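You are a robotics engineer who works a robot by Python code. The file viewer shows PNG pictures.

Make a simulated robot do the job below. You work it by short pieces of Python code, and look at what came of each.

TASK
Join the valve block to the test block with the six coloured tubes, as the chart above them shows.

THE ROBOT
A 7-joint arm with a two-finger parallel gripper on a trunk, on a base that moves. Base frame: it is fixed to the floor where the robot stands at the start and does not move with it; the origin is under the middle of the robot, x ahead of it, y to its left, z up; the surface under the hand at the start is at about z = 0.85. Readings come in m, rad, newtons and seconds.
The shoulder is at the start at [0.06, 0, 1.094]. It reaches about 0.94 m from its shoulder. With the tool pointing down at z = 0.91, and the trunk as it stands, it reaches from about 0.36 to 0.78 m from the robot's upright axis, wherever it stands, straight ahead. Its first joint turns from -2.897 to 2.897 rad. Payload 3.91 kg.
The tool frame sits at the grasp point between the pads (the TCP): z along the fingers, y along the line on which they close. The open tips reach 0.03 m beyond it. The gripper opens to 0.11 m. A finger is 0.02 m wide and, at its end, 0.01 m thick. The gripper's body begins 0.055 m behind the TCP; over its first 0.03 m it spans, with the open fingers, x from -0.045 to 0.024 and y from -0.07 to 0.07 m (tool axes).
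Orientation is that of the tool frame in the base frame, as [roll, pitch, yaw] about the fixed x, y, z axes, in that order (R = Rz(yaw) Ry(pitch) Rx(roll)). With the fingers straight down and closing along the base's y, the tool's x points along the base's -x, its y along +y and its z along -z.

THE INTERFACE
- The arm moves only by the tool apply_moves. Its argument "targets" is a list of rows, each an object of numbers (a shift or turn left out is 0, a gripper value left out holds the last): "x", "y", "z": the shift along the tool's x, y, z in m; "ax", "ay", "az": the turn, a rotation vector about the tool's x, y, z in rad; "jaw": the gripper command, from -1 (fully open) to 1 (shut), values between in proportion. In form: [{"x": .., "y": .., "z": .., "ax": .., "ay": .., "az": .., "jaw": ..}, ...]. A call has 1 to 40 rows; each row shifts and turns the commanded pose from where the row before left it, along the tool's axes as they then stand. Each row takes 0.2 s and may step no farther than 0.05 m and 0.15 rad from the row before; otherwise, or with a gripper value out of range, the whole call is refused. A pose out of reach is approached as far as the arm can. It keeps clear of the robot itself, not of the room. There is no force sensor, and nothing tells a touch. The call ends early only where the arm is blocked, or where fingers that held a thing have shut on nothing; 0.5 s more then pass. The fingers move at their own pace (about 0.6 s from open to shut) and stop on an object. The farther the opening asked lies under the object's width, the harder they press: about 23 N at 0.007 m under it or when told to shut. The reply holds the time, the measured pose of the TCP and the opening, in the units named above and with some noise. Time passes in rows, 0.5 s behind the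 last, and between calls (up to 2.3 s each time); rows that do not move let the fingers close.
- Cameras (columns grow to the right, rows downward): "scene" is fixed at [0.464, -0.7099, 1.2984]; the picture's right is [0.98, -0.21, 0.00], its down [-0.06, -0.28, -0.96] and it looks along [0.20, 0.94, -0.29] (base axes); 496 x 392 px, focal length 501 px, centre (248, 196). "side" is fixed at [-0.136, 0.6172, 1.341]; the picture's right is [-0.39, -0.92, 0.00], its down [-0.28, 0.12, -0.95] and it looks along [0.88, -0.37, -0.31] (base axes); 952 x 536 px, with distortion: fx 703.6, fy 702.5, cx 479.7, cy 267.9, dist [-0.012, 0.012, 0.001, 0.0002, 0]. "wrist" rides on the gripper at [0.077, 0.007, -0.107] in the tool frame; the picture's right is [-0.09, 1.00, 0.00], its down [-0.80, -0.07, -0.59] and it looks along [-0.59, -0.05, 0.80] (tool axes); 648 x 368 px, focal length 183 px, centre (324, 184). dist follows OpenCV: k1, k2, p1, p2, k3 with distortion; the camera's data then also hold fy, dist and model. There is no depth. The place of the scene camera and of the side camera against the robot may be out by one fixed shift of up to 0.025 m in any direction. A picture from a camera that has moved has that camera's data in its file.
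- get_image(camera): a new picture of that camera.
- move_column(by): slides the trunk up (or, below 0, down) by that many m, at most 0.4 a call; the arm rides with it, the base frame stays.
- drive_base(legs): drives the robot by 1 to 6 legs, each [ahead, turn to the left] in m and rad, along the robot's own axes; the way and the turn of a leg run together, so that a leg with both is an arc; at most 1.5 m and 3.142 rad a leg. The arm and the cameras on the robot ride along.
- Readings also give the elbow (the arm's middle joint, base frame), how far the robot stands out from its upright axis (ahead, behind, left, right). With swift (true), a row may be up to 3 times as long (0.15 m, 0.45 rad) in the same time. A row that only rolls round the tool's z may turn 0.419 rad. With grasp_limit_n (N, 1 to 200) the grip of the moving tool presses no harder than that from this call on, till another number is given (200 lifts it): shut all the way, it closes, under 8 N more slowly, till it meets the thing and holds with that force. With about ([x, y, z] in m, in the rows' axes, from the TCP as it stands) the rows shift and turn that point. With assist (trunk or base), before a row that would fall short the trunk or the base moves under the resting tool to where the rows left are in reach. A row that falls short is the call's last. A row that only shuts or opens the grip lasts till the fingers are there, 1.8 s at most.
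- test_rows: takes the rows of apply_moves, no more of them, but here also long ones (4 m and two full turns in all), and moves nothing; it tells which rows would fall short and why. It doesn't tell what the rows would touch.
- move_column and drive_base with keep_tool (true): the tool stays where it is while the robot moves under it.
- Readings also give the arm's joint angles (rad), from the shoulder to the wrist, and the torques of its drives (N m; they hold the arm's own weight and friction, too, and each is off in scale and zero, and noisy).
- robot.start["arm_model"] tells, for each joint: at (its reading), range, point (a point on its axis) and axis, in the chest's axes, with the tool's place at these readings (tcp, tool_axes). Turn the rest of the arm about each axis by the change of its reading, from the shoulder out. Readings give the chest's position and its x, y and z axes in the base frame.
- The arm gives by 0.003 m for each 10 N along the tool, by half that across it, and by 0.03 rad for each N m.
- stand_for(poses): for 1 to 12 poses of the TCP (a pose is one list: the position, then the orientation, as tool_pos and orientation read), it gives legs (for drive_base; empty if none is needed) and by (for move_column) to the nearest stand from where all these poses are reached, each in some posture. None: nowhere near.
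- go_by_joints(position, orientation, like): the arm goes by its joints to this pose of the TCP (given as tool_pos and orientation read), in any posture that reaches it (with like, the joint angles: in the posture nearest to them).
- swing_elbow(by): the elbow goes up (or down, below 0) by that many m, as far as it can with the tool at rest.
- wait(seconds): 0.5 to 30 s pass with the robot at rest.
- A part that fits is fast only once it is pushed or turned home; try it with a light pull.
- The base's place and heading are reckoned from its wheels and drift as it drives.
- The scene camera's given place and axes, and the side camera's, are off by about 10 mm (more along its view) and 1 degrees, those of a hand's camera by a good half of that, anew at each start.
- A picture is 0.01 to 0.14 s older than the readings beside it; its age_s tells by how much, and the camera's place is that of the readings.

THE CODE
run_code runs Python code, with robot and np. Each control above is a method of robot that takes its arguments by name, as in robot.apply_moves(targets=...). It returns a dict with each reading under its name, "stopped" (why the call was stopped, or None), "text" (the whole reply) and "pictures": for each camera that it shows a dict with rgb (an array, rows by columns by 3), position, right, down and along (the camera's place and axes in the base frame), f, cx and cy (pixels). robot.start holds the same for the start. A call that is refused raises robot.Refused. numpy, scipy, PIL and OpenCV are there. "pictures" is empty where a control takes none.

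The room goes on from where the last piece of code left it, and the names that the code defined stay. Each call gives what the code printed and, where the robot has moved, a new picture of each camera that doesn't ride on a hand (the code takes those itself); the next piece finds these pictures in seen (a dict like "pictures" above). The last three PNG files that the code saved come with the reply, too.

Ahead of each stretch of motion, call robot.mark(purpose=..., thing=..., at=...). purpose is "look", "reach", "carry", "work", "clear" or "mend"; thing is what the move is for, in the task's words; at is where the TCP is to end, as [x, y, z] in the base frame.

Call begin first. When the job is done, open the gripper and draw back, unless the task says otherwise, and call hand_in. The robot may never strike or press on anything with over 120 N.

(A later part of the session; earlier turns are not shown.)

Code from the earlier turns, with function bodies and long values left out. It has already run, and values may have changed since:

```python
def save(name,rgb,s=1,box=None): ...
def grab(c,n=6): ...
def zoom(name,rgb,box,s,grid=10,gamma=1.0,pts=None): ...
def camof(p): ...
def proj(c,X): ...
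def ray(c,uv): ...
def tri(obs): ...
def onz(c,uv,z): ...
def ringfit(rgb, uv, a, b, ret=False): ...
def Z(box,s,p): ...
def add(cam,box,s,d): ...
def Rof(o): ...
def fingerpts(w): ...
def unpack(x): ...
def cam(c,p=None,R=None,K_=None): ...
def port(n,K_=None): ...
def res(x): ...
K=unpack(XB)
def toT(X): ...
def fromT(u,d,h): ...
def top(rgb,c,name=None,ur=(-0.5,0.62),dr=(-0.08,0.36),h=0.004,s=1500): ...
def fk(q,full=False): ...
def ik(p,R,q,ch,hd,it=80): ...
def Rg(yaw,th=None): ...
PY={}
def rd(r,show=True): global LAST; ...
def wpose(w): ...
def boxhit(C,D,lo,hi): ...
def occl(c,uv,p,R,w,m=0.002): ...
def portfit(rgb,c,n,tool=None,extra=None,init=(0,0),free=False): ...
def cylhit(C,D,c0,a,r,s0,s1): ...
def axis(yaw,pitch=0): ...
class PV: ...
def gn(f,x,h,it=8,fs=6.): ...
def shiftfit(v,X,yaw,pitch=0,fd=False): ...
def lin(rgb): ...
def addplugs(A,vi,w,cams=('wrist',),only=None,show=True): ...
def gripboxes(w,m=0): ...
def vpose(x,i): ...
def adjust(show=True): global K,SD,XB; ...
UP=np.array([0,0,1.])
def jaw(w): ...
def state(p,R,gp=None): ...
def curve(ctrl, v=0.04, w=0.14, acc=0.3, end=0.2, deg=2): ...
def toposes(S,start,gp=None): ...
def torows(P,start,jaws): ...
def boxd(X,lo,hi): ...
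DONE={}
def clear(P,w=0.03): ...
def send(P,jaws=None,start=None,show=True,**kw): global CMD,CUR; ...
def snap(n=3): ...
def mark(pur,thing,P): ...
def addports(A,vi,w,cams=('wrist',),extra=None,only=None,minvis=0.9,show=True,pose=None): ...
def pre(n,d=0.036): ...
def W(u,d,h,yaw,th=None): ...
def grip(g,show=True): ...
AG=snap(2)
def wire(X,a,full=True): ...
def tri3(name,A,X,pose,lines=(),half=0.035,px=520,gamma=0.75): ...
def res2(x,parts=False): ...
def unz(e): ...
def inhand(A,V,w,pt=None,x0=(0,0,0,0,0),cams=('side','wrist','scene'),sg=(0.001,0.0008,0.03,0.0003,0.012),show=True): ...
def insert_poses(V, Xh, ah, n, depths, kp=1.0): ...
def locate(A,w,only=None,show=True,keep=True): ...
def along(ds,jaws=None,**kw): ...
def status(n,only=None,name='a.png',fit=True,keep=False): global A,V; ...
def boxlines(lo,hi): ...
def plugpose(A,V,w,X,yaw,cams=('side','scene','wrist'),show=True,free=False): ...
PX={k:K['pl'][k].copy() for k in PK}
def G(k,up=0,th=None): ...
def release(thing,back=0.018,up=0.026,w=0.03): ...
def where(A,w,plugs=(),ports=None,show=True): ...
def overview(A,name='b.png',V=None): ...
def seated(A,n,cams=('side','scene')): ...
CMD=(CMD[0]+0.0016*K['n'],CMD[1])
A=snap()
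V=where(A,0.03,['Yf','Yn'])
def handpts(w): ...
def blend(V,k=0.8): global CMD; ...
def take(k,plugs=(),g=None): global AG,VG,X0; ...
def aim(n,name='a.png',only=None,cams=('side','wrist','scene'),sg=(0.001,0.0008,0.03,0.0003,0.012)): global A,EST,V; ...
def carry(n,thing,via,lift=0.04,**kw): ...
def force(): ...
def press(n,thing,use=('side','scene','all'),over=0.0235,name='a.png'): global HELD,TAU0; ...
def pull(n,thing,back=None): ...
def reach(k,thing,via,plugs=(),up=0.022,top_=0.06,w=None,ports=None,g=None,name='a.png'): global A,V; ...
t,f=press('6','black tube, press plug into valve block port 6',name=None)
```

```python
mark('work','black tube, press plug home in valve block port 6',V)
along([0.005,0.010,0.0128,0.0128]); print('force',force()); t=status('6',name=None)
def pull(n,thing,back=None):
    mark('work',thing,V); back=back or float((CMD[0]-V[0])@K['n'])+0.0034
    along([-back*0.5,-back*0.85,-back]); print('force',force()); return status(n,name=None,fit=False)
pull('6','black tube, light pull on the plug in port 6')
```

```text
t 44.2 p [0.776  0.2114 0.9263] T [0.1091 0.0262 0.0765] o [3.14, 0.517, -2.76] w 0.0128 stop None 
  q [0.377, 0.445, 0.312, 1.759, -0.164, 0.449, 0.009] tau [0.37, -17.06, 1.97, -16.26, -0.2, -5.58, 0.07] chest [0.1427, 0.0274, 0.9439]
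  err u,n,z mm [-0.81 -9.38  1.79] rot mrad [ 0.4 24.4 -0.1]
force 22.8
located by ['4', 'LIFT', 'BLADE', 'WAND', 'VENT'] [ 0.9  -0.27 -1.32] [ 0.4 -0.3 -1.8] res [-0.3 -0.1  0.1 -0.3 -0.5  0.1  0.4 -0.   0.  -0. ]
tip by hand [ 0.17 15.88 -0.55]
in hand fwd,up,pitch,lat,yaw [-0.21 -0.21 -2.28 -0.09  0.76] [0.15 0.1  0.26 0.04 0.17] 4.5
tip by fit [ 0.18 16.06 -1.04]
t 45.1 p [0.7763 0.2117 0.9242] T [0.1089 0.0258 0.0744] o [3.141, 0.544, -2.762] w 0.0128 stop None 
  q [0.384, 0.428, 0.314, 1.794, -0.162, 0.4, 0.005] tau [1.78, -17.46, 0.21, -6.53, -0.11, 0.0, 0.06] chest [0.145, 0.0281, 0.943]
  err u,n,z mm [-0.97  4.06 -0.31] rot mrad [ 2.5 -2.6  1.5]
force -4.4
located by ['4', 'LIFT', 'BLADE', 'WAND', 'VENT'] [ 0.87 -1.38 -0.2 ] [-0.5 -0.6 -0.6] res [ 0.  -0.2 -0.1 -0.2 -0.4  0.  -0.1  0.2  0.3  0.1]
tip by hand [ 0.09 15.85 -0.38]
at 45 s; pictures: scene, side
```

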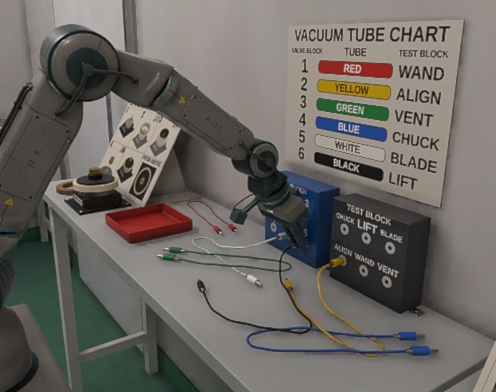

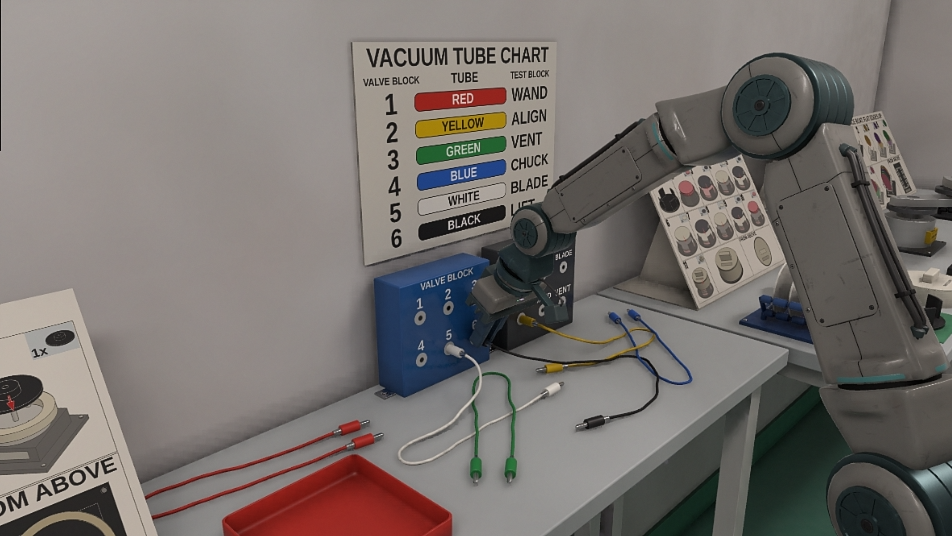

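```python
DONE['6']='K'
from scipy.interpolate import splprep,splev
def dens(pts,n=300):
    pts=np.array(pts,float); t,_=splprep(pts.T,s=0,k=min(3,len(pts)-1)); return np.array(splev(np.linspace(0,1,n),t)).T
def trace(ca,pa,cb,pb,n=24):
    a=dens(pa,n);b=dens(pb,600); db=ray(cb,b); out=[]
    for uv in a:
        da=ray(ca,uv); nn=np.cross(da,db); dist=np.abs(nn@(cb['C']-ca['C']))/np.linalg.norm(nn,axis=1); j=dist.argmin()
        if dist[j]<0.001: out.append(tri([(ca,uv),(cb,b[j])])[0])
    return np.array(out)
def rel(X,k):
    f=axis(PY[k]);l=np.cross(UP,f);d=np.asarray(X)-PX[k]; return (np.stack([d@f,d@l,d[...,2]],-1)*1e3).round(1)
def TT(u,d,h=0.007): return fromT(np.array(u),np.array(d),h)
PX['Yn'],PY['Yn']=plugpose(A,V,0.0127,TT(0.181,0.099),K['h']+np.radians(65),('side','scene'))
plugpose(A,V,0.0127,PX['Yn'],PY['Yn'],free=True)
PX['Kn'],PY['Kn']=plugpose(A,V,0.0127,TT(0.089,0.239),K['h']+np.radians(72),('side','scene'))
pa=[Z((480,295),6,p) for p in [(90,312),(150,336),(240,367),(340,385),(430,398),(520,406),(610,401),(700,396),(780,389),(840,370),(920,368)]]
pb=[Z((190,240),6,p) for p in [(607,41),(565,65),(545,110),(541,170),(546,240),(575,290),(610,355),(650,425),(700,468),(726,505)]]
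X=trace(K['side'],pa,K['scene'],pb); print(np.c_[toT(X),rel(X,'Yn')])
zoom('a.png',A['wrist']['rgb'],(0,0,648,260),2.6,40,gamma=0.8)
```

```text
plug ['side', 'scene'] T [0.1811 0.0991 0.0064] moved [ 0.14 -0.09  0.  ] yaw 87.1 pitch [] rms 10.2
plug ['side', 'scene', 'wrist'] T [0.1862 0.096  0.0021] moved [ 5.04  3.05 -4.3 ] yaw 77.6 pitch [1.7] rms 15.2
plug ['side', 'scene'] T [0.0897 0.2415 0.0064] moved [ 0.71 -2.5   0.  ] yaw 93.9 pitch [] rms 8.9
[[   0.1089    0.0437    0.0478   89.      -19.       41.4   ]
 [   0.1108    0.0536    0.0465   83.      -10.9      40.2   ]
 [   0.1143    0.0621    0.0442   76.2      -4.8      37.9   ]
 [   0.119     0.0695    0.0416   68.8      -0.1      35.2   ]
 [   0.1246    0.0762    0.0387   60.9       3.6      32.4   ]
 [   0.131     0.0825    0.0362   52.4       6.5      29.8   ]
 [   0.138     0.0885    0.034    43.5       8.9      27.6   ]
 [   0.1453    0.0943    0.0319   34.4      11.1      25.6   ]
 [   0.1527    0.1002    0.0298   25.2      13.2      23.4   ]
 [   0.16      0.106     0.0278   16.1      15.3      21.4   ]
 [   0.1677    0.1117    0.0256    6.7      17.2      19.2   ]
 [   0.1761    0.1169    0.0233   -3.1      18.2      16.9   ]
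 [   0.1863    0.1208    0.0205  -14.       17.4      14.2   ]
 [   0.1981    0.1237    0.0177  -25.9      14.9      11.3   ]
 [   0.2094    0.127     0.0157  -37.5      13.1       9.3   ]
 [   0.22      0.1309    0.0141  -48.8      12.        7.8   ]
 [   0.2304    0.1351    0.0126  -60.       11.3       6.2   ]
 [   0.2409    0.1394    0.0108  -71.3      10.7       4.4   ]
 [   0.2518    0.1435    0.0089  -82.9       9.8       2.5   ]
 [   0.2642    0.1465    0.007   -95.4       7.2       0.6   ]
 [   0.2825    0.1456    0.0035 -111.5      -1.5      -2.9   ]
 [   0.2947    0.1485    0.0037 -123.8      -4.       -2.7   ]
 [   0.3049    0.1532    0.0036 -135.       -4.2      -2.8   ]]
at 45 s; pictures: a.png
```

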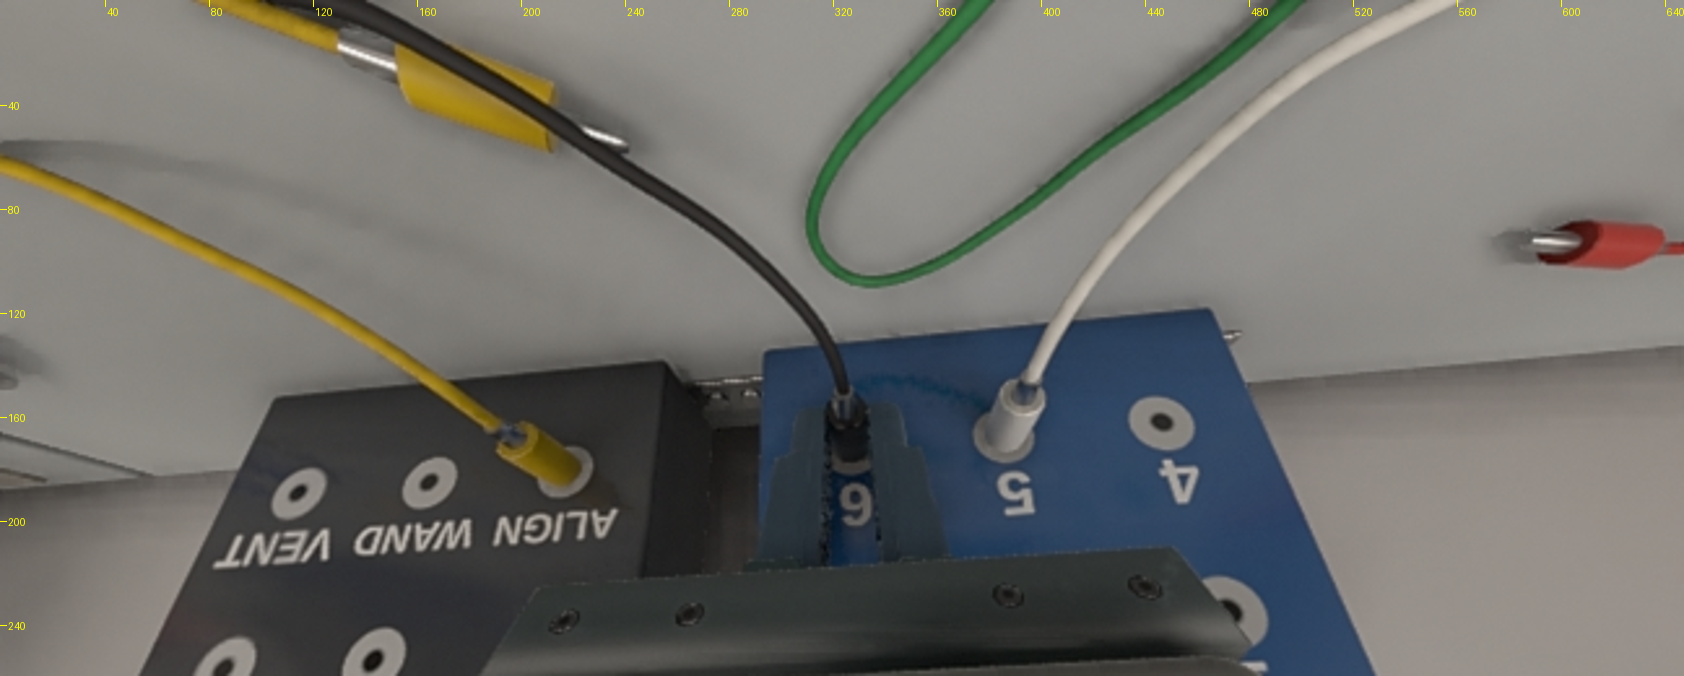

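```python
release('black tube, plug in port 6')
lat=np.cross(UP,axis(PY['Yn']))
g=G('Yn')+np.r_[-0.010*lat,0,0]
reach('Yn','yellow tube, second plug',[W(0.16,0.075,0.085,1.0)],up=0.0155,top_=0.065,w=0.023,g=g); seated(A,'6')
plugpose(A,V,0.023,PX['Yn'],PY['Yn'])
tri3('b.png',A,PX['Yn'],V,wire(PX['Yn'],axis(PY['Yn'])),half=0.05)
```

```text
err u,n,z mm [-1.27  1.09 -0.01] rot mrad [ 7.   0.4 -0.9]
12 rows; clear {'block': (0.0261, 0), '5': (0.0303, 0), '6': (0.0155, 0), 'ALIGN': (0.0271, 11), 'table': (0.0174, 11)} qend [ 0.48  0.56  0.01  1.63  0.6   1.06 -1.94] qmax [0.48 0.56 0.04 1.84 0.62 1.1  1.94 0.  ]
t 49.5 p [0.7446 0.1025 0.8983] T [0.1977 0.0968 0.0485] o [3.14, 0.523, -1.622] w 0.0226 stop None 
  q [1.082, 0.744, 0.909, 1.625, -0.054, 0.948, -1.445] tau [0.4, -18.1, 5.21, -6.32, 0.33, -0.24, 0.05] chest [0.1454, 0.0271, 0.945]
  err u,n,z mm [-0.25 -0.8   0.36] rot mrad [-1.5  0.6  0.1]
located by ['LIFT', 'WAND', 'Yn'] [ 0.43  0.38 -0.27] [ 0.5  0.5 -0.8] res [-0.1  0.5  0.2 -0.8 -0.8  0.6] V-CMD [ 0.18 -0.41  0.08]
off [ 0.16 -0.46  0.08]
seat 6 K [('side', [-0.2, -0.8])]
plug ['side', 'scene', 'wrist'] T [0.1808 0.0994 0.0064] moved [-0.35 -0.29  0.  ] yaw 84.4 pitch [] rms 6.3
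at 50 s; pictures: scene, side, a.png, b.png
```

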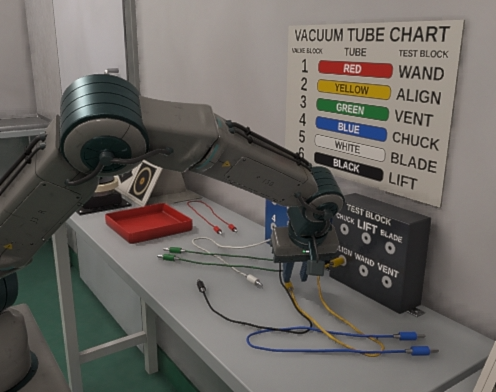

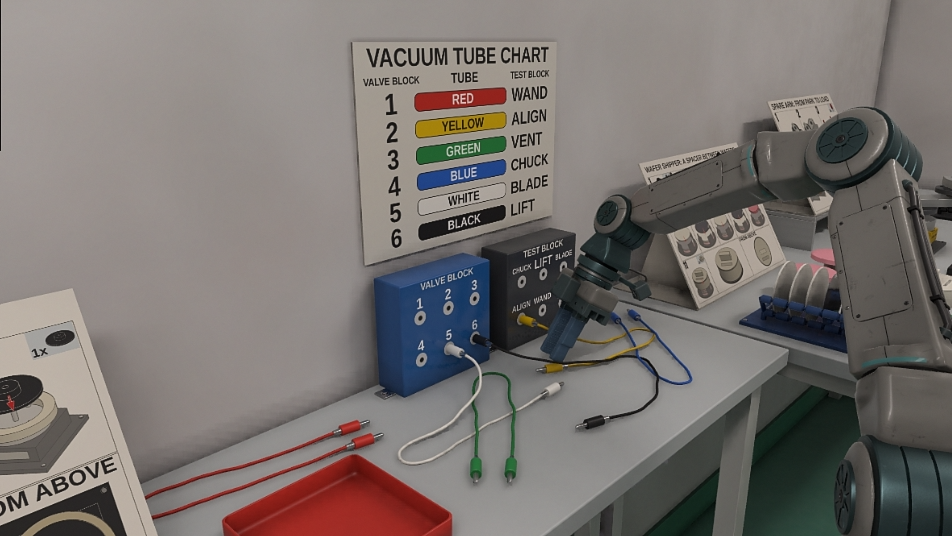

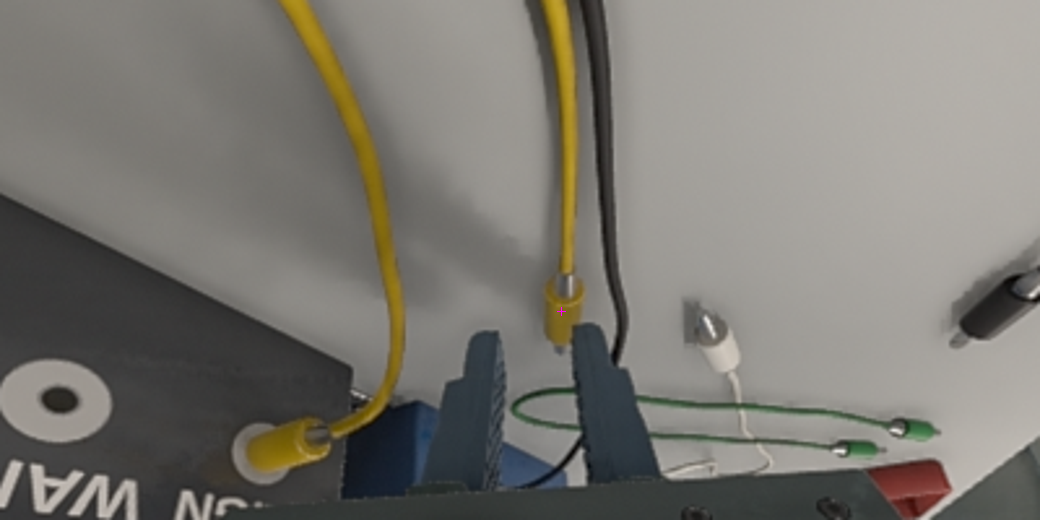

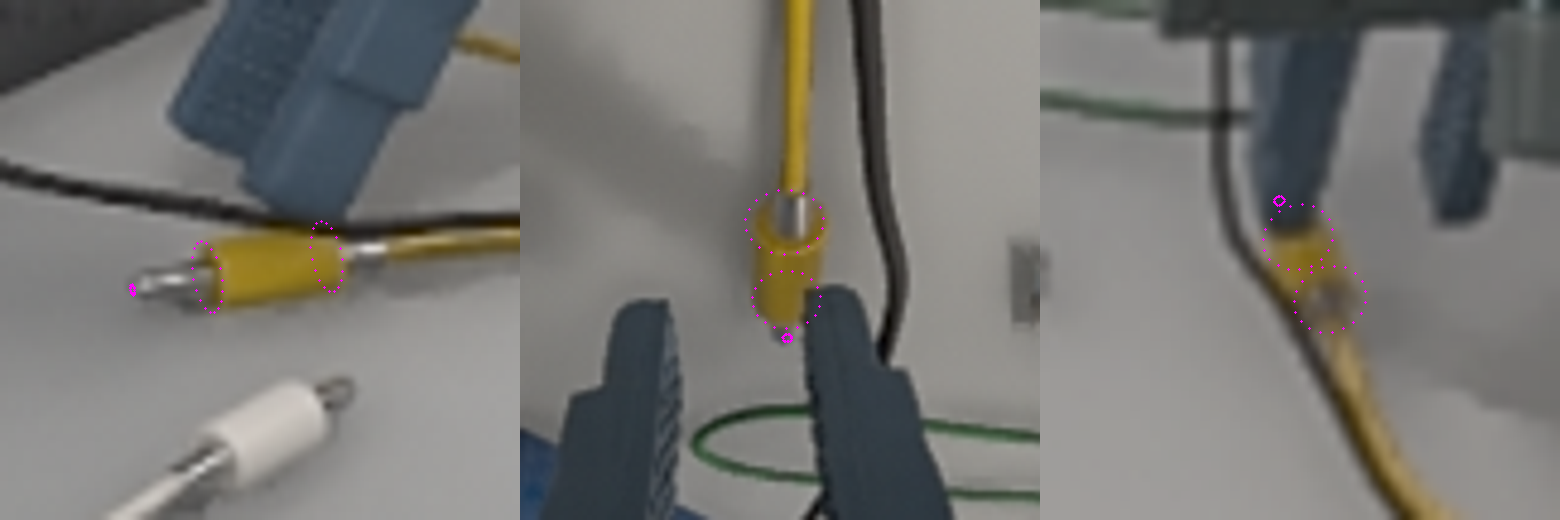

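```python
PX['Yn'],PY['Yn']=plugpose(A,V,0.023,PX['Yn'],PY['Yn'],show=False)
blend(V); P=toposes(curve([state(*CMD),G('Yn',0.0146)],v=0.01,acc=0.4,end=0.4),CMD); send(P)
A=snap(2); V=where(A,0.0226); old=PX['Yn'].copy()
PX['Yn'],PY['Yn']=plugpose(A,V,0.0226,PX['Yn'],PY['Yn'])
tri3('b.png',A,PX['Yn'],V,half=0.05,px=380)
if np.linalg.norm(PX['Yn']-old)<0.002 and take('Yn'):
    tri3('c.png',AG,PX['Yn'],VG,half=0.05,px=380)
```

```text
t 50.5 p [0.7338 0.1039 0.8976] T [0.1923 0.1063 0.0478] o [3.141, 0.522, -1.67] w 0.0226 stop None 
  q [1.103, 0.71, 0.913, 1.688, -0.031, 0.894, -1.415] tau [-0.07, -17.43, 5.27, -6.74, 0.44, -0.06, 0.04] chest [0.1453, 0.0272, 0.945]
  err u,n,z mm [-0.75 -0.35  0.56] rot mrad [0.5 1.6 1.9]
located by ['LIFT', 'WAND'] [ 0.99  0.42 -0.67] [ 0.1  0.6 -0.4] res [-0.  -0.4 -0.2  0.1] V-CMD [ 0.24  0.07 -0.11]
plug ['side', 'scene', 'wrist'] T [0.1807 0.1004 0.0064] moved [-0.05 -1.02  0.  ] yaw 84.9 pitch [] rms 5.1
t 52.0 p [0.7341 0.1023 0.8836] T [0.1939 0.1066 0.0338] o [3.141, 0.524, -1.663] w 0.0127 stop None 
  q [1.1, 0.73, 0.904, 1.7, -0.042, 0.871, -1.429] tau [0.12, -17.65, 5.58, -6.05, 0.39, -0.1, 0.08] chest [0.1454, 0.0271, 0.945]
  err u,n,z mm [0.85 0.25 1.16] rot mrad [ 0.7 -0.4  2.2]
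located by ['LIFT', 'WAND'] [-1.   -0.26 -0.52] [0.  0.4 0.5] res [-0.  -0.   0.2 -0.1] V-CMD [-0.15 -0.01  0.64]
grasp offset [-0.1393 -1.666  -0.0238]
at 52 s; pictures: scene, side, b.png, c.png
```

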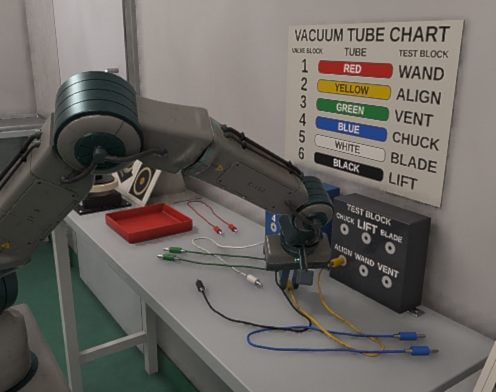

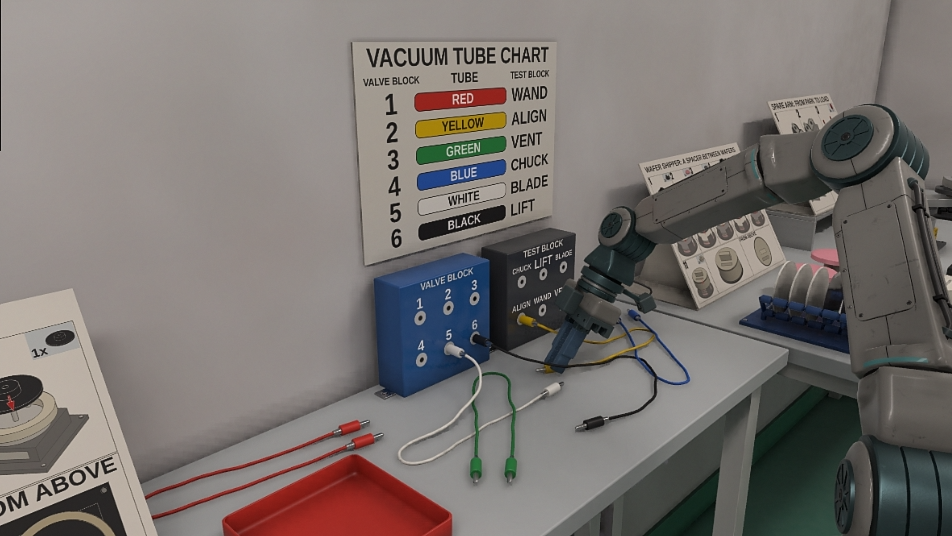

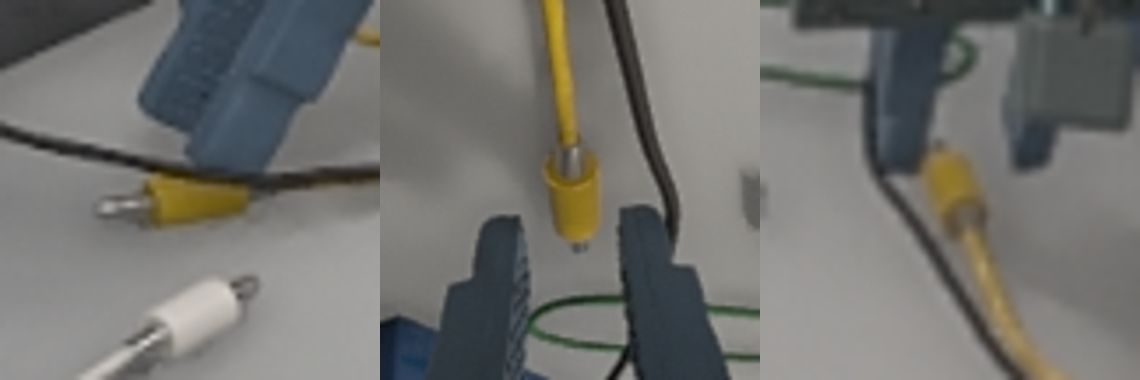

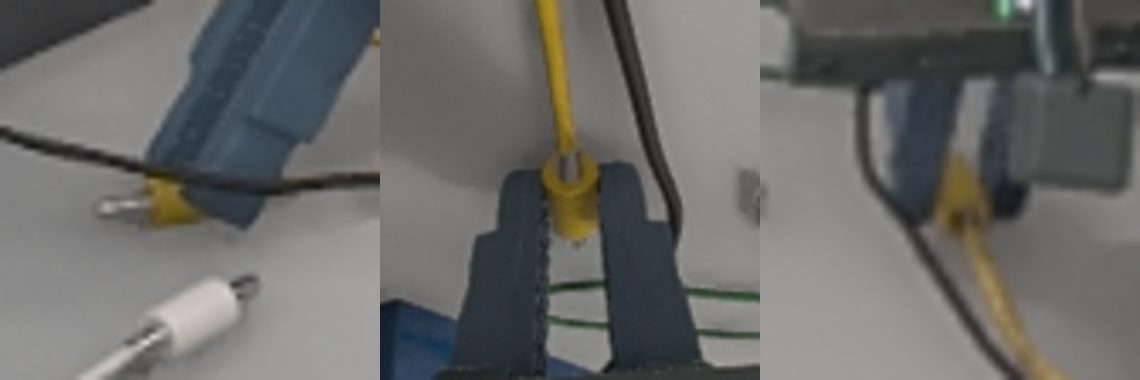

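```python
def carry(n,thing,via,lift=0.04,**kw):
    s0=state(*CMD); e=pre(n)+np.r_[-X0[0]*K['n']+(0.0007-X0[1])*UP,0,0]
    S=curve([s0,s0+[0,0,lift,0,0]]+via+[e],**kw); P=toposes(S,CMD); clear(P,0.014)
    mark('carry',thing,toposes([pre(n,0.013)],CMD)[0]); return send(P)
carry('2','yellow tube, second plug to valve block port 2',[W(0.07,0.07,0.115,K['h']+0.2)],lift=0.085,v=0.03); aim('2')
```

```text
13 rows; clear {'table': (0.0105, 0), 'block': (0.0265, 12)} qend [ 0.02  0.28 -0.01  1.78  0.04  0.56 -0.06] qmax [0.52 0.53 0.05 1.86 0.62 1.05 1.92 0.  ]
t 55.2 p [0.7346 0.2544 0.993 ] T [0.0535 0.048  0.1432] o [-3.137, 0.523, -2.747] w 0.0127 stop None 
  q [0.393, 0.304, 0.449, 1.773, -0.244, 0.578, 0.164] tau [-0.04, -14.42, 1.17, -9.03, -0.15, -0.6, 0.04] chest [0.1453, 0.0271, 0.945]
  err u,n,z mm [-1.46  1.77  1.29] rot mrad [ 3.5  0.6 -1.9]
located by ['1', '3', '4', 'CHUCK', 'LIFT', 'BLADE', 'WAND', 'VENT'] [ 1.46 -0.74 -0.95] [-1.3 -1.2 -0.7] res [-0.2 -0.3  0.3 -0.3 -0.1  0.2 -0.2 -0.3 -0.2  0.2 -0.2 -0.1  0.3  0.4  0.1  0.1]
V-CMD [-0.    1.04  0.34]
in hand fwd,up,pitch,lat,yaw [ 1.75 -1.87  0.22  0.04 -0.25] [0.25 0.15 0.36 0.19 0.42] 3.5
    ('side',) tip-port [ 0.28 -4.08  0.96] pitch 0.2
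in hand fwd,up,pitch,lat,yaw [ 0.93 -1.68 -0.93  0.03  0.08] [0.27 0.15 0.21 0.04 0.17] 8.9
    ('wrist',) tip-port [ 0.12 -4.9   0.56] pitch -0.9
in hand fwd,up,pitch,lat,yaw [ 0.82 -1.77  0.23 -0.14 -0.04] [0.35 0.17 0.59 0.24 0.54] 7.5
    ('scene',) tip-port [ 0.35 -5.01  1.06] pitch 0.2
in hand fwd,up,pitch,lat,yaw [ 1.17 -1.72 -0.41  0.06  0.14] [0.12 0.07 0.18 0.04 0.15] 7.8
    ('side', 'wrist', 'scene') tip-port [ 0.06 -4.66  0.78] pitch -0.4
at 55 s; pictures: scene, side, a.png
```

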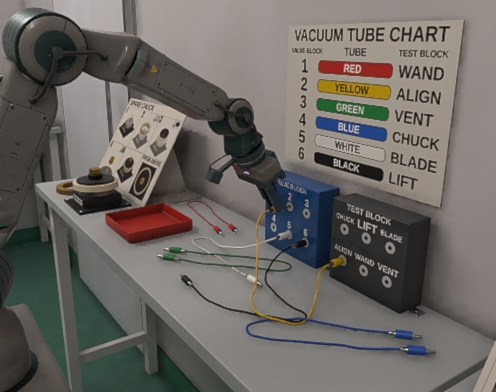

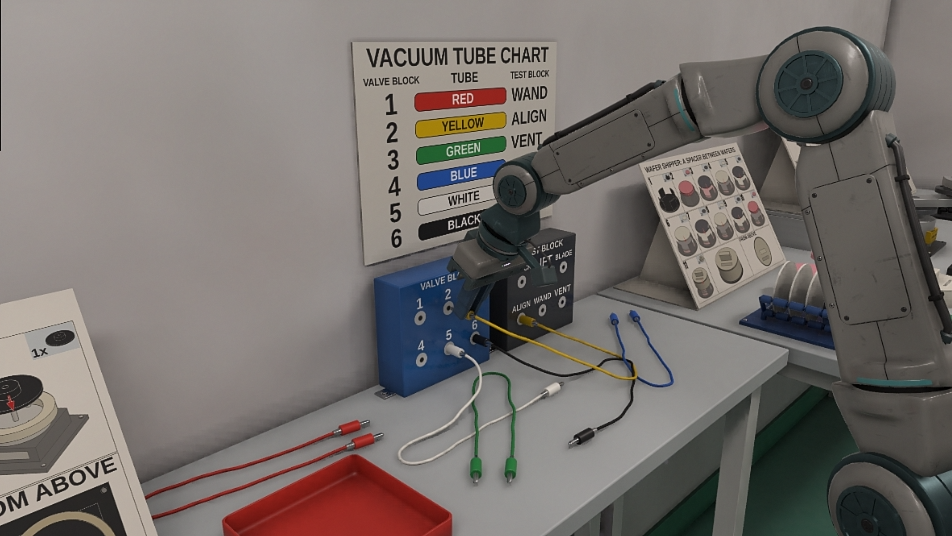

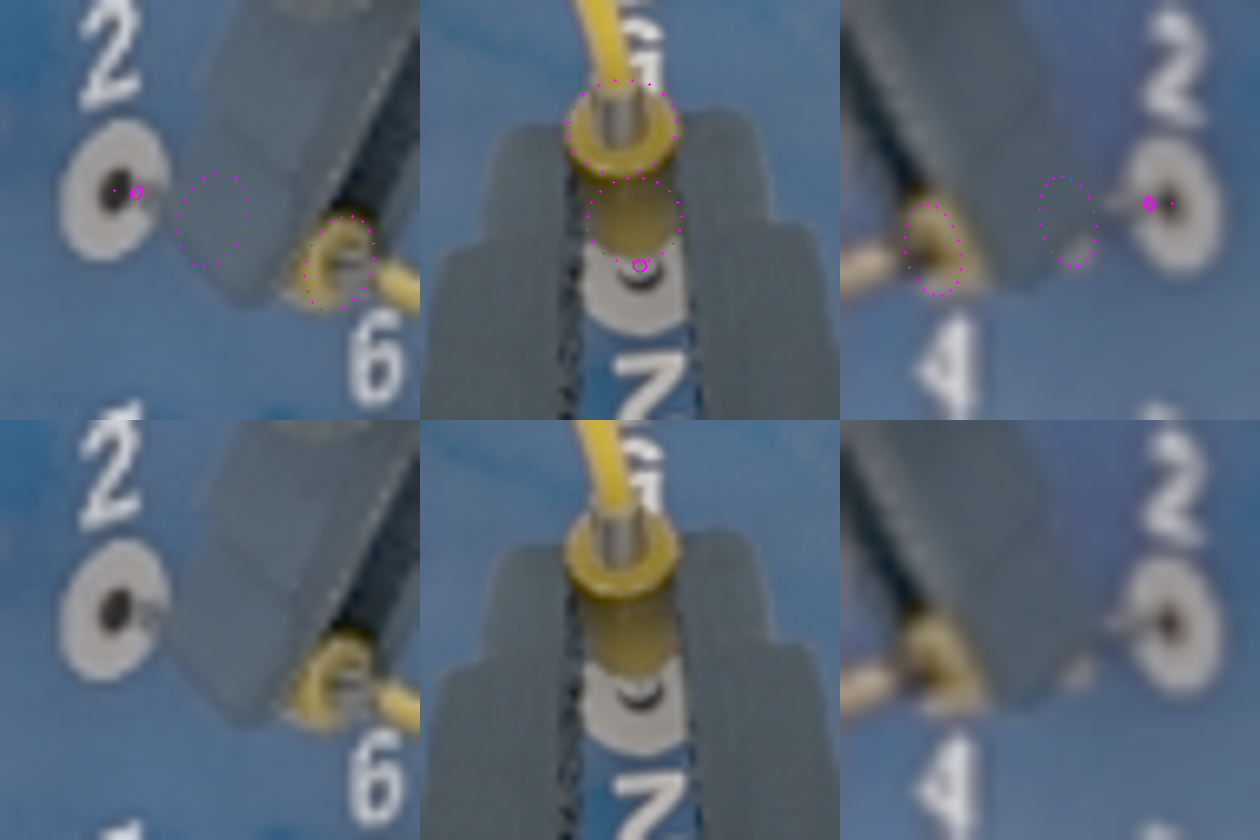

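```python
def home(n,tube,where_,use=('side','scene','all'),over=0.025):
    t,f=press(n,'%s tube, press plug into %s'%(tube,where_),use,over,name=None)
    if 15.2<t[1]<17.8 and f>14:
        t2=pull(n,'%s tube, light pull on the plug in %s'%(tube,where_))
        if abs(t2[1]-t[1])<0.5: DONE[n]=tube; print('HOLDS',n)
home('2','yellow','valve block port 2')
overview(A)
zoom('a.png',A['scene']['rgb'],(150,190,450,380),5,20,gamma=0.8)
```

```text
t 57.3 p [0.7547 0.2619 0.9916] T [0.0543 0.0265 0.1418] o [-3.134, 0.507, -2.745] w 0.0127 stop None 
  q [0.36, 0.372, 0.431, 1.679, -0.269, 0.63, 0.176] tau [-0.8, -15.51, 2.45, -13.86, -0.31, -4.53, 0.02] chest [0.1429, 0.0257, 0.9443]
  err u,n,z mm [-0.55 -7.41  0.47] rot mrad [ 1.  16.4 -0.2]
force 18.6
located by ['1', '3', '4', 'CHUCK', 'LIFT', 'BLADE', 'WAND', 'VENT'] [ 0.44 -0.76 -0.4 ] [ 0.4 -0.1 -1.3] res [-0.1  0.   0.3  0.   0.  -0.  -0.4 -0.4  0.1  0.2 -0.2 -0.3  0.2  0.1  0.   0.1]
tip by hand [-0.02 16.39 -0.63]
in hand fwd,up,pitch,lat,yaw [ 1.76 -1.15  2.21 -0.12 -0.15] [0.06 0.08 0.29 0.05 0.21] 3.1
tip by fit [ 0.12 16.91  1.11]
t 58.1 p [0.7534 0.2612 0.991 ] T [0.0544 0.028  0.1412] o [-3.136, 0.53, -2.747] w 0.0127 stop None 
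  q [0.367, 0.351, 0.431, 1.712, -0.265, 0.588, 0.176] tau [-0.91, -16.57, 1.74, -5.8, -0.02, 0.8, 0.07] chest [0.1459, 0.0284, 0.9431]
  err u,n,z mm [-0.4   2.69 -0.13] rot mrad [-0.  -6.6  1.7]
force -7.6
located by ['1', '3', '4', 'CHUCK', 'LIFT', 'BLADE', 'WAND', 'VENT'] [ 0.32 -0.07 -0.62] [-0.8  0.2  0.5] res [-0.3  0.   0.3  0.1  0.1 -0.3 -0.4 -0.1  0.3  0.2  0.  -0.2  0.1  0.1 -0.1  0.1]
tip by hand [-0.04 16.21 -0.48]
HOLDS 2
at 58 s; pictures: scene, side, b.png, a.png
```

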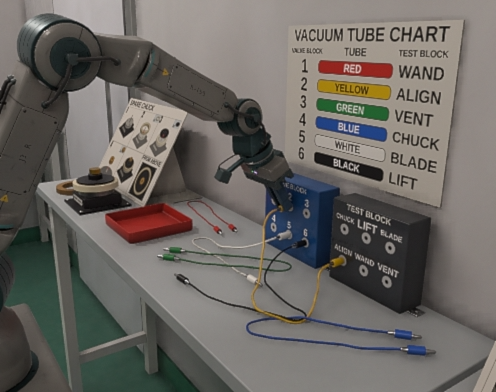

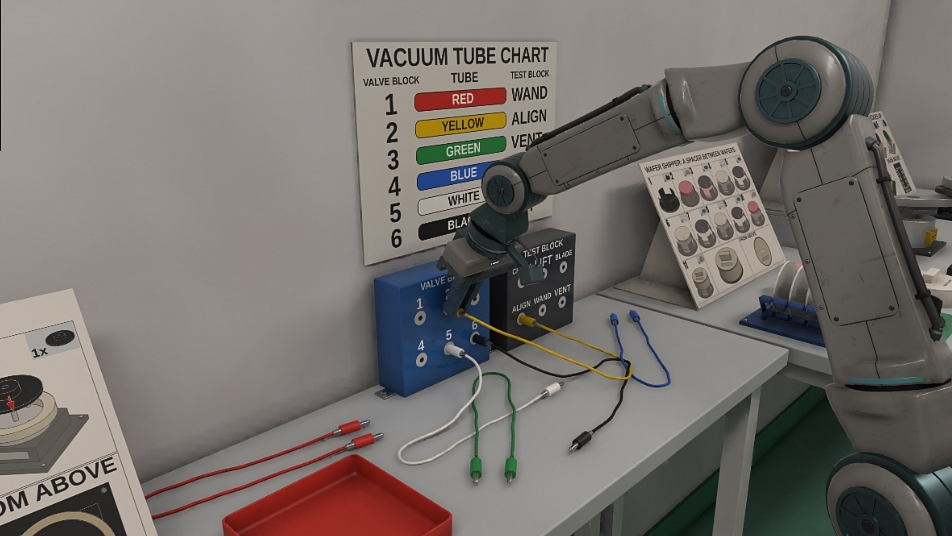

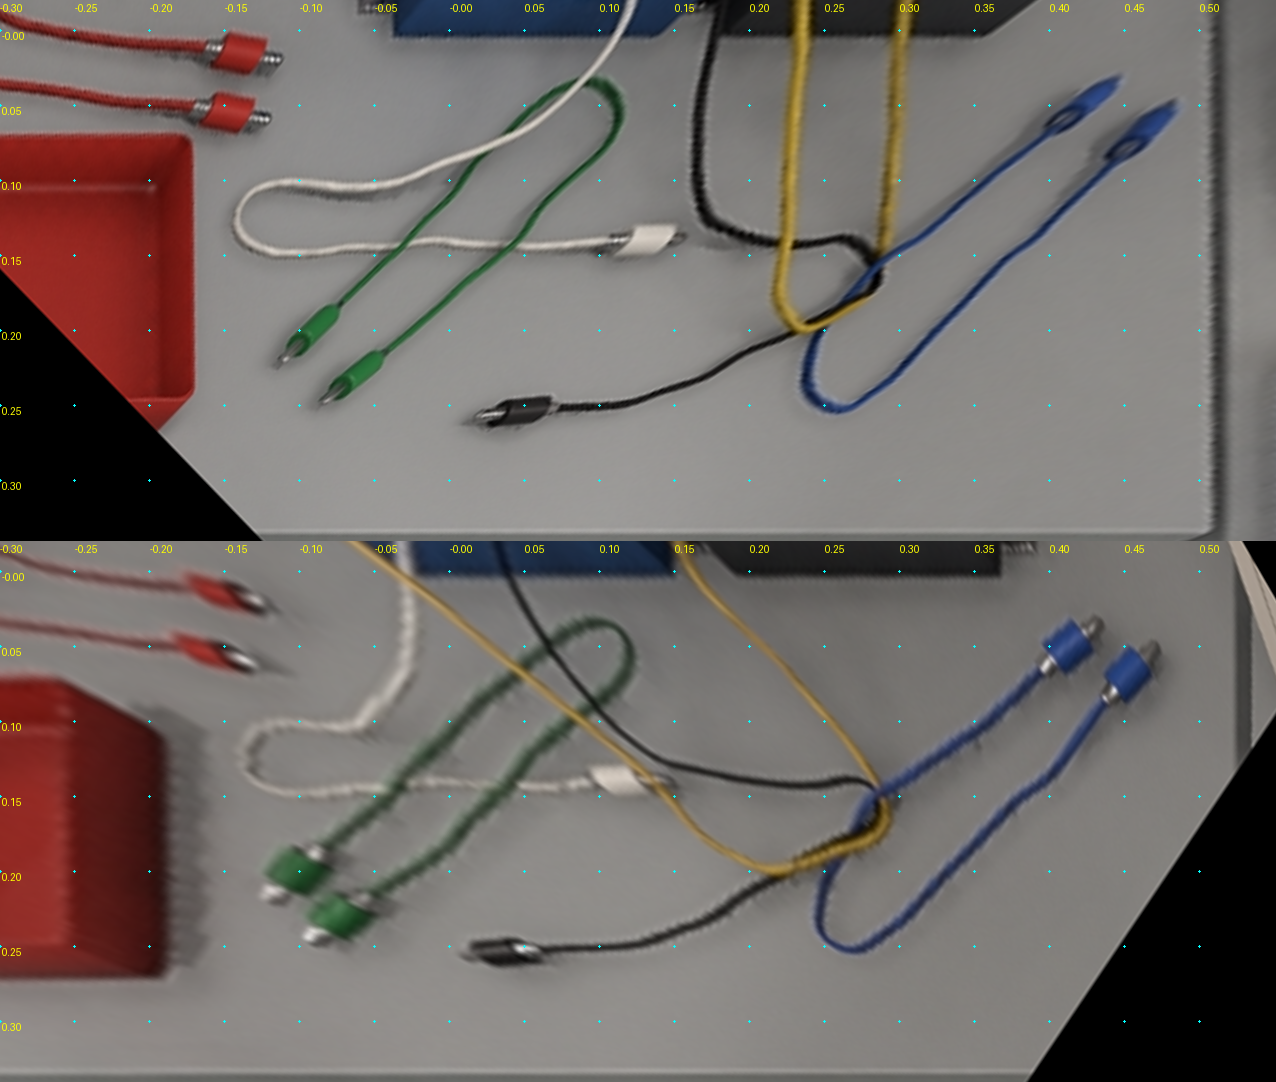

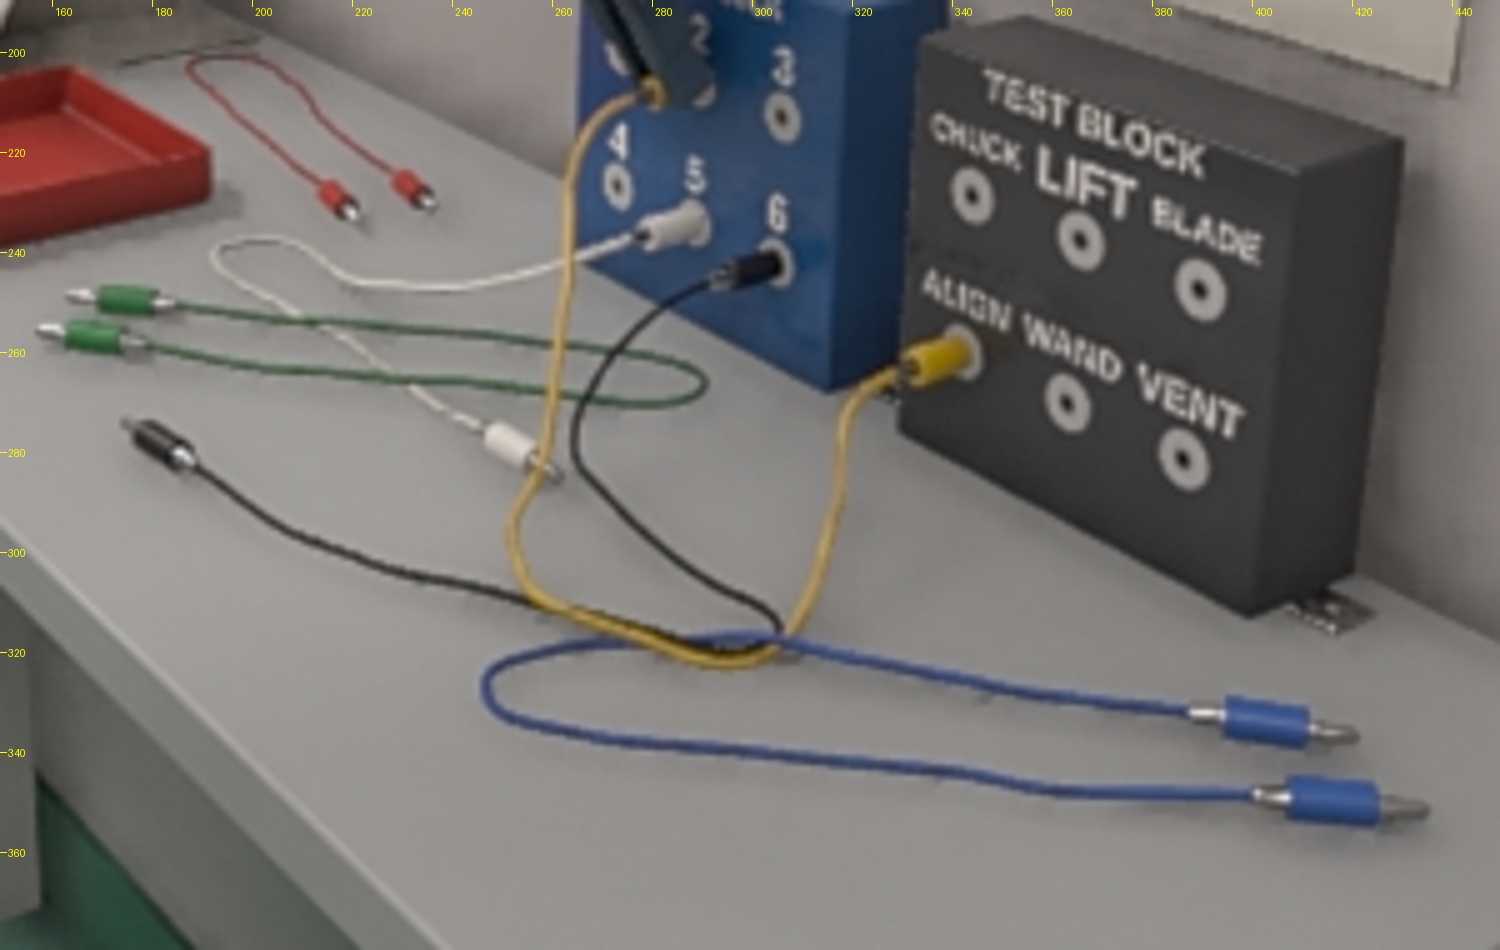

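```python
for k in ['Gl','Gr','Wn']: PX[k],PY[k]=plugpose(A,V,0.0127,PX[k],PY[k],('side','scene'))
def pull(n,thing,back=None):
    mark('work',thing,V); back=back or float((CMD[0]-V[0])@K['n'])+0.003
    along([-back*0.5,-back*0.85,-back]); print('force',force()); return status(n,name=None,fit=False)
def plan_reach(k,via,top_=0.06,up=0.022,g=None):
    g=G(k) if g is None else g
    s1=state(*CMD)+np.r_[-0.018*K['n']+0.026*UP,0,0]
    P=toposes(np.r_[[s1],curve([s1]+via+[g+[0,0,top_,0,0],g+[0,0,up,0,0]]),[g]],CMD); clear(P)
    print(robot.test_rows(targets=torows(P,CMD,None))['text'])
via=[W(-0.02,0.13,0.16,K['h']+0.9)]
plan_reach('Gl',via,0.08)
```

```text
plug ['side', 'scene'] T [-0.095   0.2032  0.0064] moved [-0.18 -0.01  0.  ] yaw 156.5 pitch [] rms 6.2
plug ['side', 'scene'] T [-0.0665  0.233   0.0064] moved [ 0.13 -0.26  0.  ] yaw 150.7 pitch [] rms 6.8
plug ['side', 'scene'] T [0.1221 0.1431 0.0064] moved [-0.22 -0.09  0.  ] yaw -66.4 pitch [] rms 9.3
23 rows; clear {'block': (0.0254, 0), '2': (0.0173, 0), 'table': (0.0019, 22)} qend [-0.1   0.48  0.    1.81  0.43  1.23 -2.46] qmax [0.1  0.48 0.02 1.85 0.59 1.33 2.46 0.  ]
every row is in reach
at 58 s; pictures: scene, side
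```

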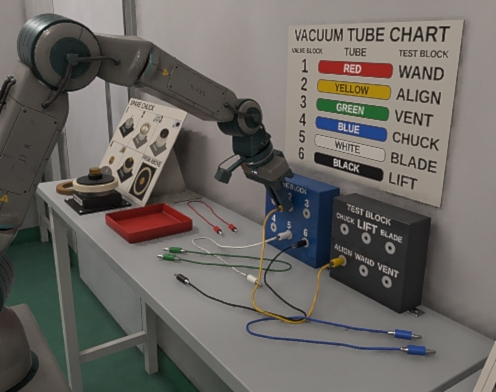

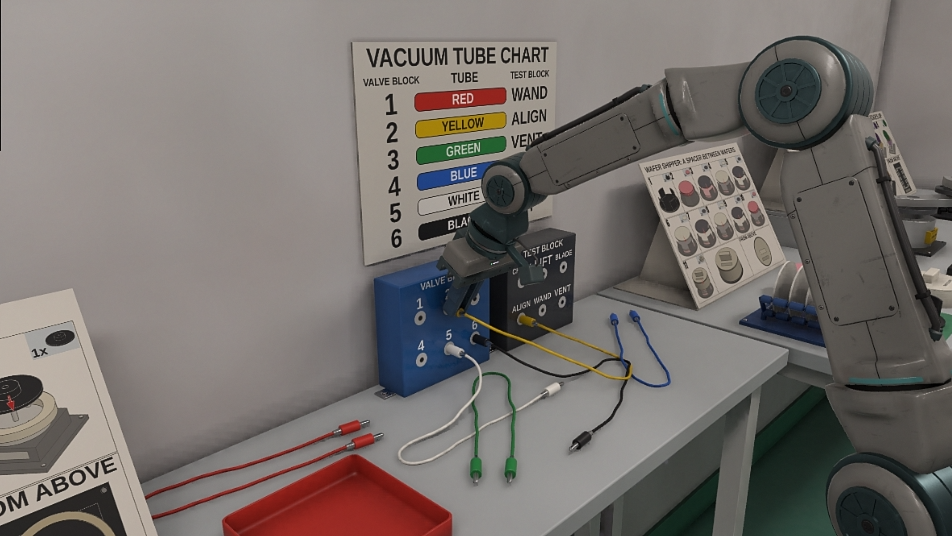

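```python
release('yellow tube, plug in port 2')
reach('Gl','green tube, first plug',via,['Gr'],top_=0.08)
for n in DONE: seated(A,n)
```

```text
err u,n,z mm [-0.47 -2.93 -0.53] rot mrad [1.4 0.4 1.4]
21 rows; clear {'block': (0.0286, 0), '2': (0.0177, 0), 'table': (0.0239, 20)} qend [-0.1   0.45  0.    1.78  0.42  1.27 -2.44] qmax [0.1  0.45 0.02 1.85 0.59 1.33 2.44 0.  ]
t 64.2 p [0.5463 0.3268 0.9034] T [-0.0854  0.1943  0.0536] o [-3.138, 0.527, -0.409] w 0.0295 stop None 
  q [0.639, 0.705, 1.056, 1.785, -0.126, 1.199, -1.923] tau [0.72, -15.8, 5.23, -5.51, 0.54, 0.08, 0.03] chest [0.1457, 0.0281, 0.9438]
  err u,n,z mm [-0.38 -0.72 -1.04] rot mrad [ 2.6 -3.4 -1.6]
located by ['Gl', 'Gr'] [ 0.41 -0.21 -0.05] [-0.1 -0.   0.1] res [ 0.   0.1  0.3 -0.2] V-CMD [ 0.03 -0.93 -1.09]
off [-0.08 -0.94 -1.05]
seat 5 W [('scene', [0.3, -0.2])]
seat ALIGN Y [('side', [-0.1, -0.4]), ('scene', [0.1, -0.2])]
seat 6 K [('scene', [-0.7, -0.7])]
seat 2 yellow [('scene', [-0.5, -0.6])]
at 64 s; pictures: scene, side, a.png
```

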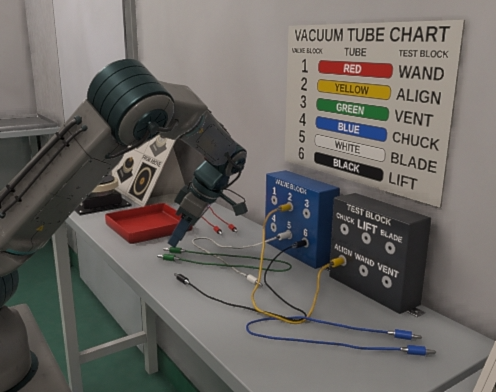

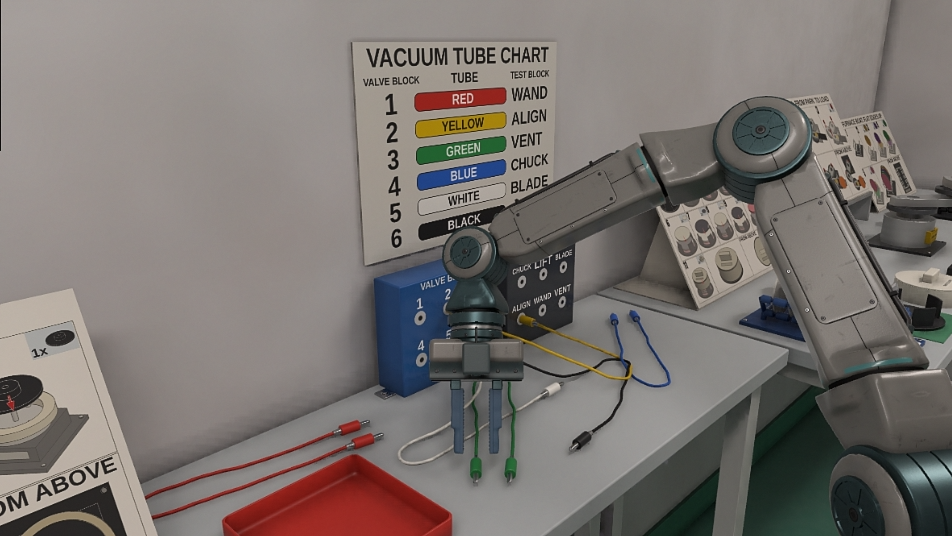

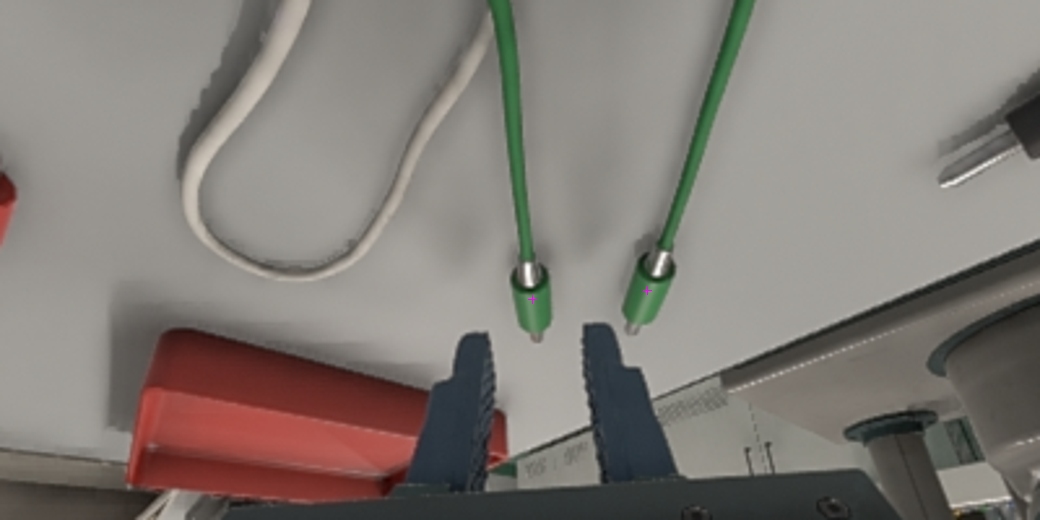

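```python
if take('Gl',['Gr']):
    h=K['h']
    carry('VENT','green tube, first plug to test block port VENT',[W(-0.01,0.19,0.22,h+1.6),W(0.22,0.17,0.21,h+0.3),W(0.33,0.10,0.06,h)],lift=0.07); aim('VENT'); overview(A)
```

```text
t 65.7 p [0.546  0.3292 0.8831] T [-0.0877  0.1936  0.0333] o [-3.138, 0.522, -0.41] w 0.0127 stop None 
  q [0.62, 0.731, 1.03, 1.806, -0.152, 1.148, -1.92] tau [0.26, -15.68, 5.42, -5.71, 0.43, 0.12, 0.0] chest [0.1455, 0.0281, 0.9438]
  err u,n,z mm [-2.71 -0.08  0.66] rot mrad [ 3.1  1.6 -0.8]
located by ['Gr'] [ 1.25 -0.2  -0.9 ] [ 0.  -0.2  0.2] res [ 0.5 -0.8] V-CMD [-1.46 -0.27 -0.24]
grasp offset [-1.1963 -0.7605  0.1014]
25 rows; clear {'table': (0.0139, 0), '2': (0.0391, 0), 'block': (0.0255, 24)} qend [ 0.55  0.55 -0.01  1.55  0.47  0.64 -0.88] qmax [0.6  0.55 0.04 1.82 0.54 1.43 2.43 0.  ]
t 71.3 p [ 0.8378 -0.0008  0.9284] T [0.3288 0.0502 0.0786] o [-3.14, 0.521, -2.748] w 0.0127 stop None 
  q [0.909, 0.6, 0.525, 1.553, -0.052, 0.593, -0.503] tau [0.52, -19.4, 3.46, -7.95, 0.15, -0.74, -0.04] chest [0.1454, 0.0281, 0.9442]
  err u,n,z mm [-1.14 -1.51  2.54] rot mrad [ 1.   2.6 -1.1]
located by ['3', 'WAND'] [ 0.85  0.09 -0.82] [-1.3 -0.4 -0.1] res [ 0.  -0.3 -0.2  0.1]
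V-CMD [-0.3  -1.42  1.72]
in hand fwd,up,pitch,lat,yaw [-0.44 -0.88  0.18  0.11 -0.22] [0.26 0.17 0.59 0.18 0.39] 2.9
    ('side',) tip-port [-0.24 -7.73  2.28] pitch 0.0
in hand fwd,up,pitch,lat,yaw [-1.01 -0.84 -0.96  0.1   1.21] [0.2  0.11 0.15 0.03 0.14] 3.9
    ('wrist',) tip-port [-0.95 -8.32  1.74] pitch -1.1
in hand fwd,up,pitch,lat,yaw [-0.81 -0.72 -0.78  0.03  0.58] [0.27 0.16 0.32 0.15 0.33] 2.6
    ('scene',) tip-port [-0.56 -8.11  1.94] pitch -0.9
in hand fwd,up,pitch,lat,yaw [-0.51 -1.11 -0.74  0.11  1.26] [0.12 0.07 0.13 0.03 0.13] 3.6
    ('side', 'wrist', 'scene') tip-port [-0.98 -7.81  1.58] pitch -0.9
at 71 s; pictures: scene, side, a.png, b.png
```

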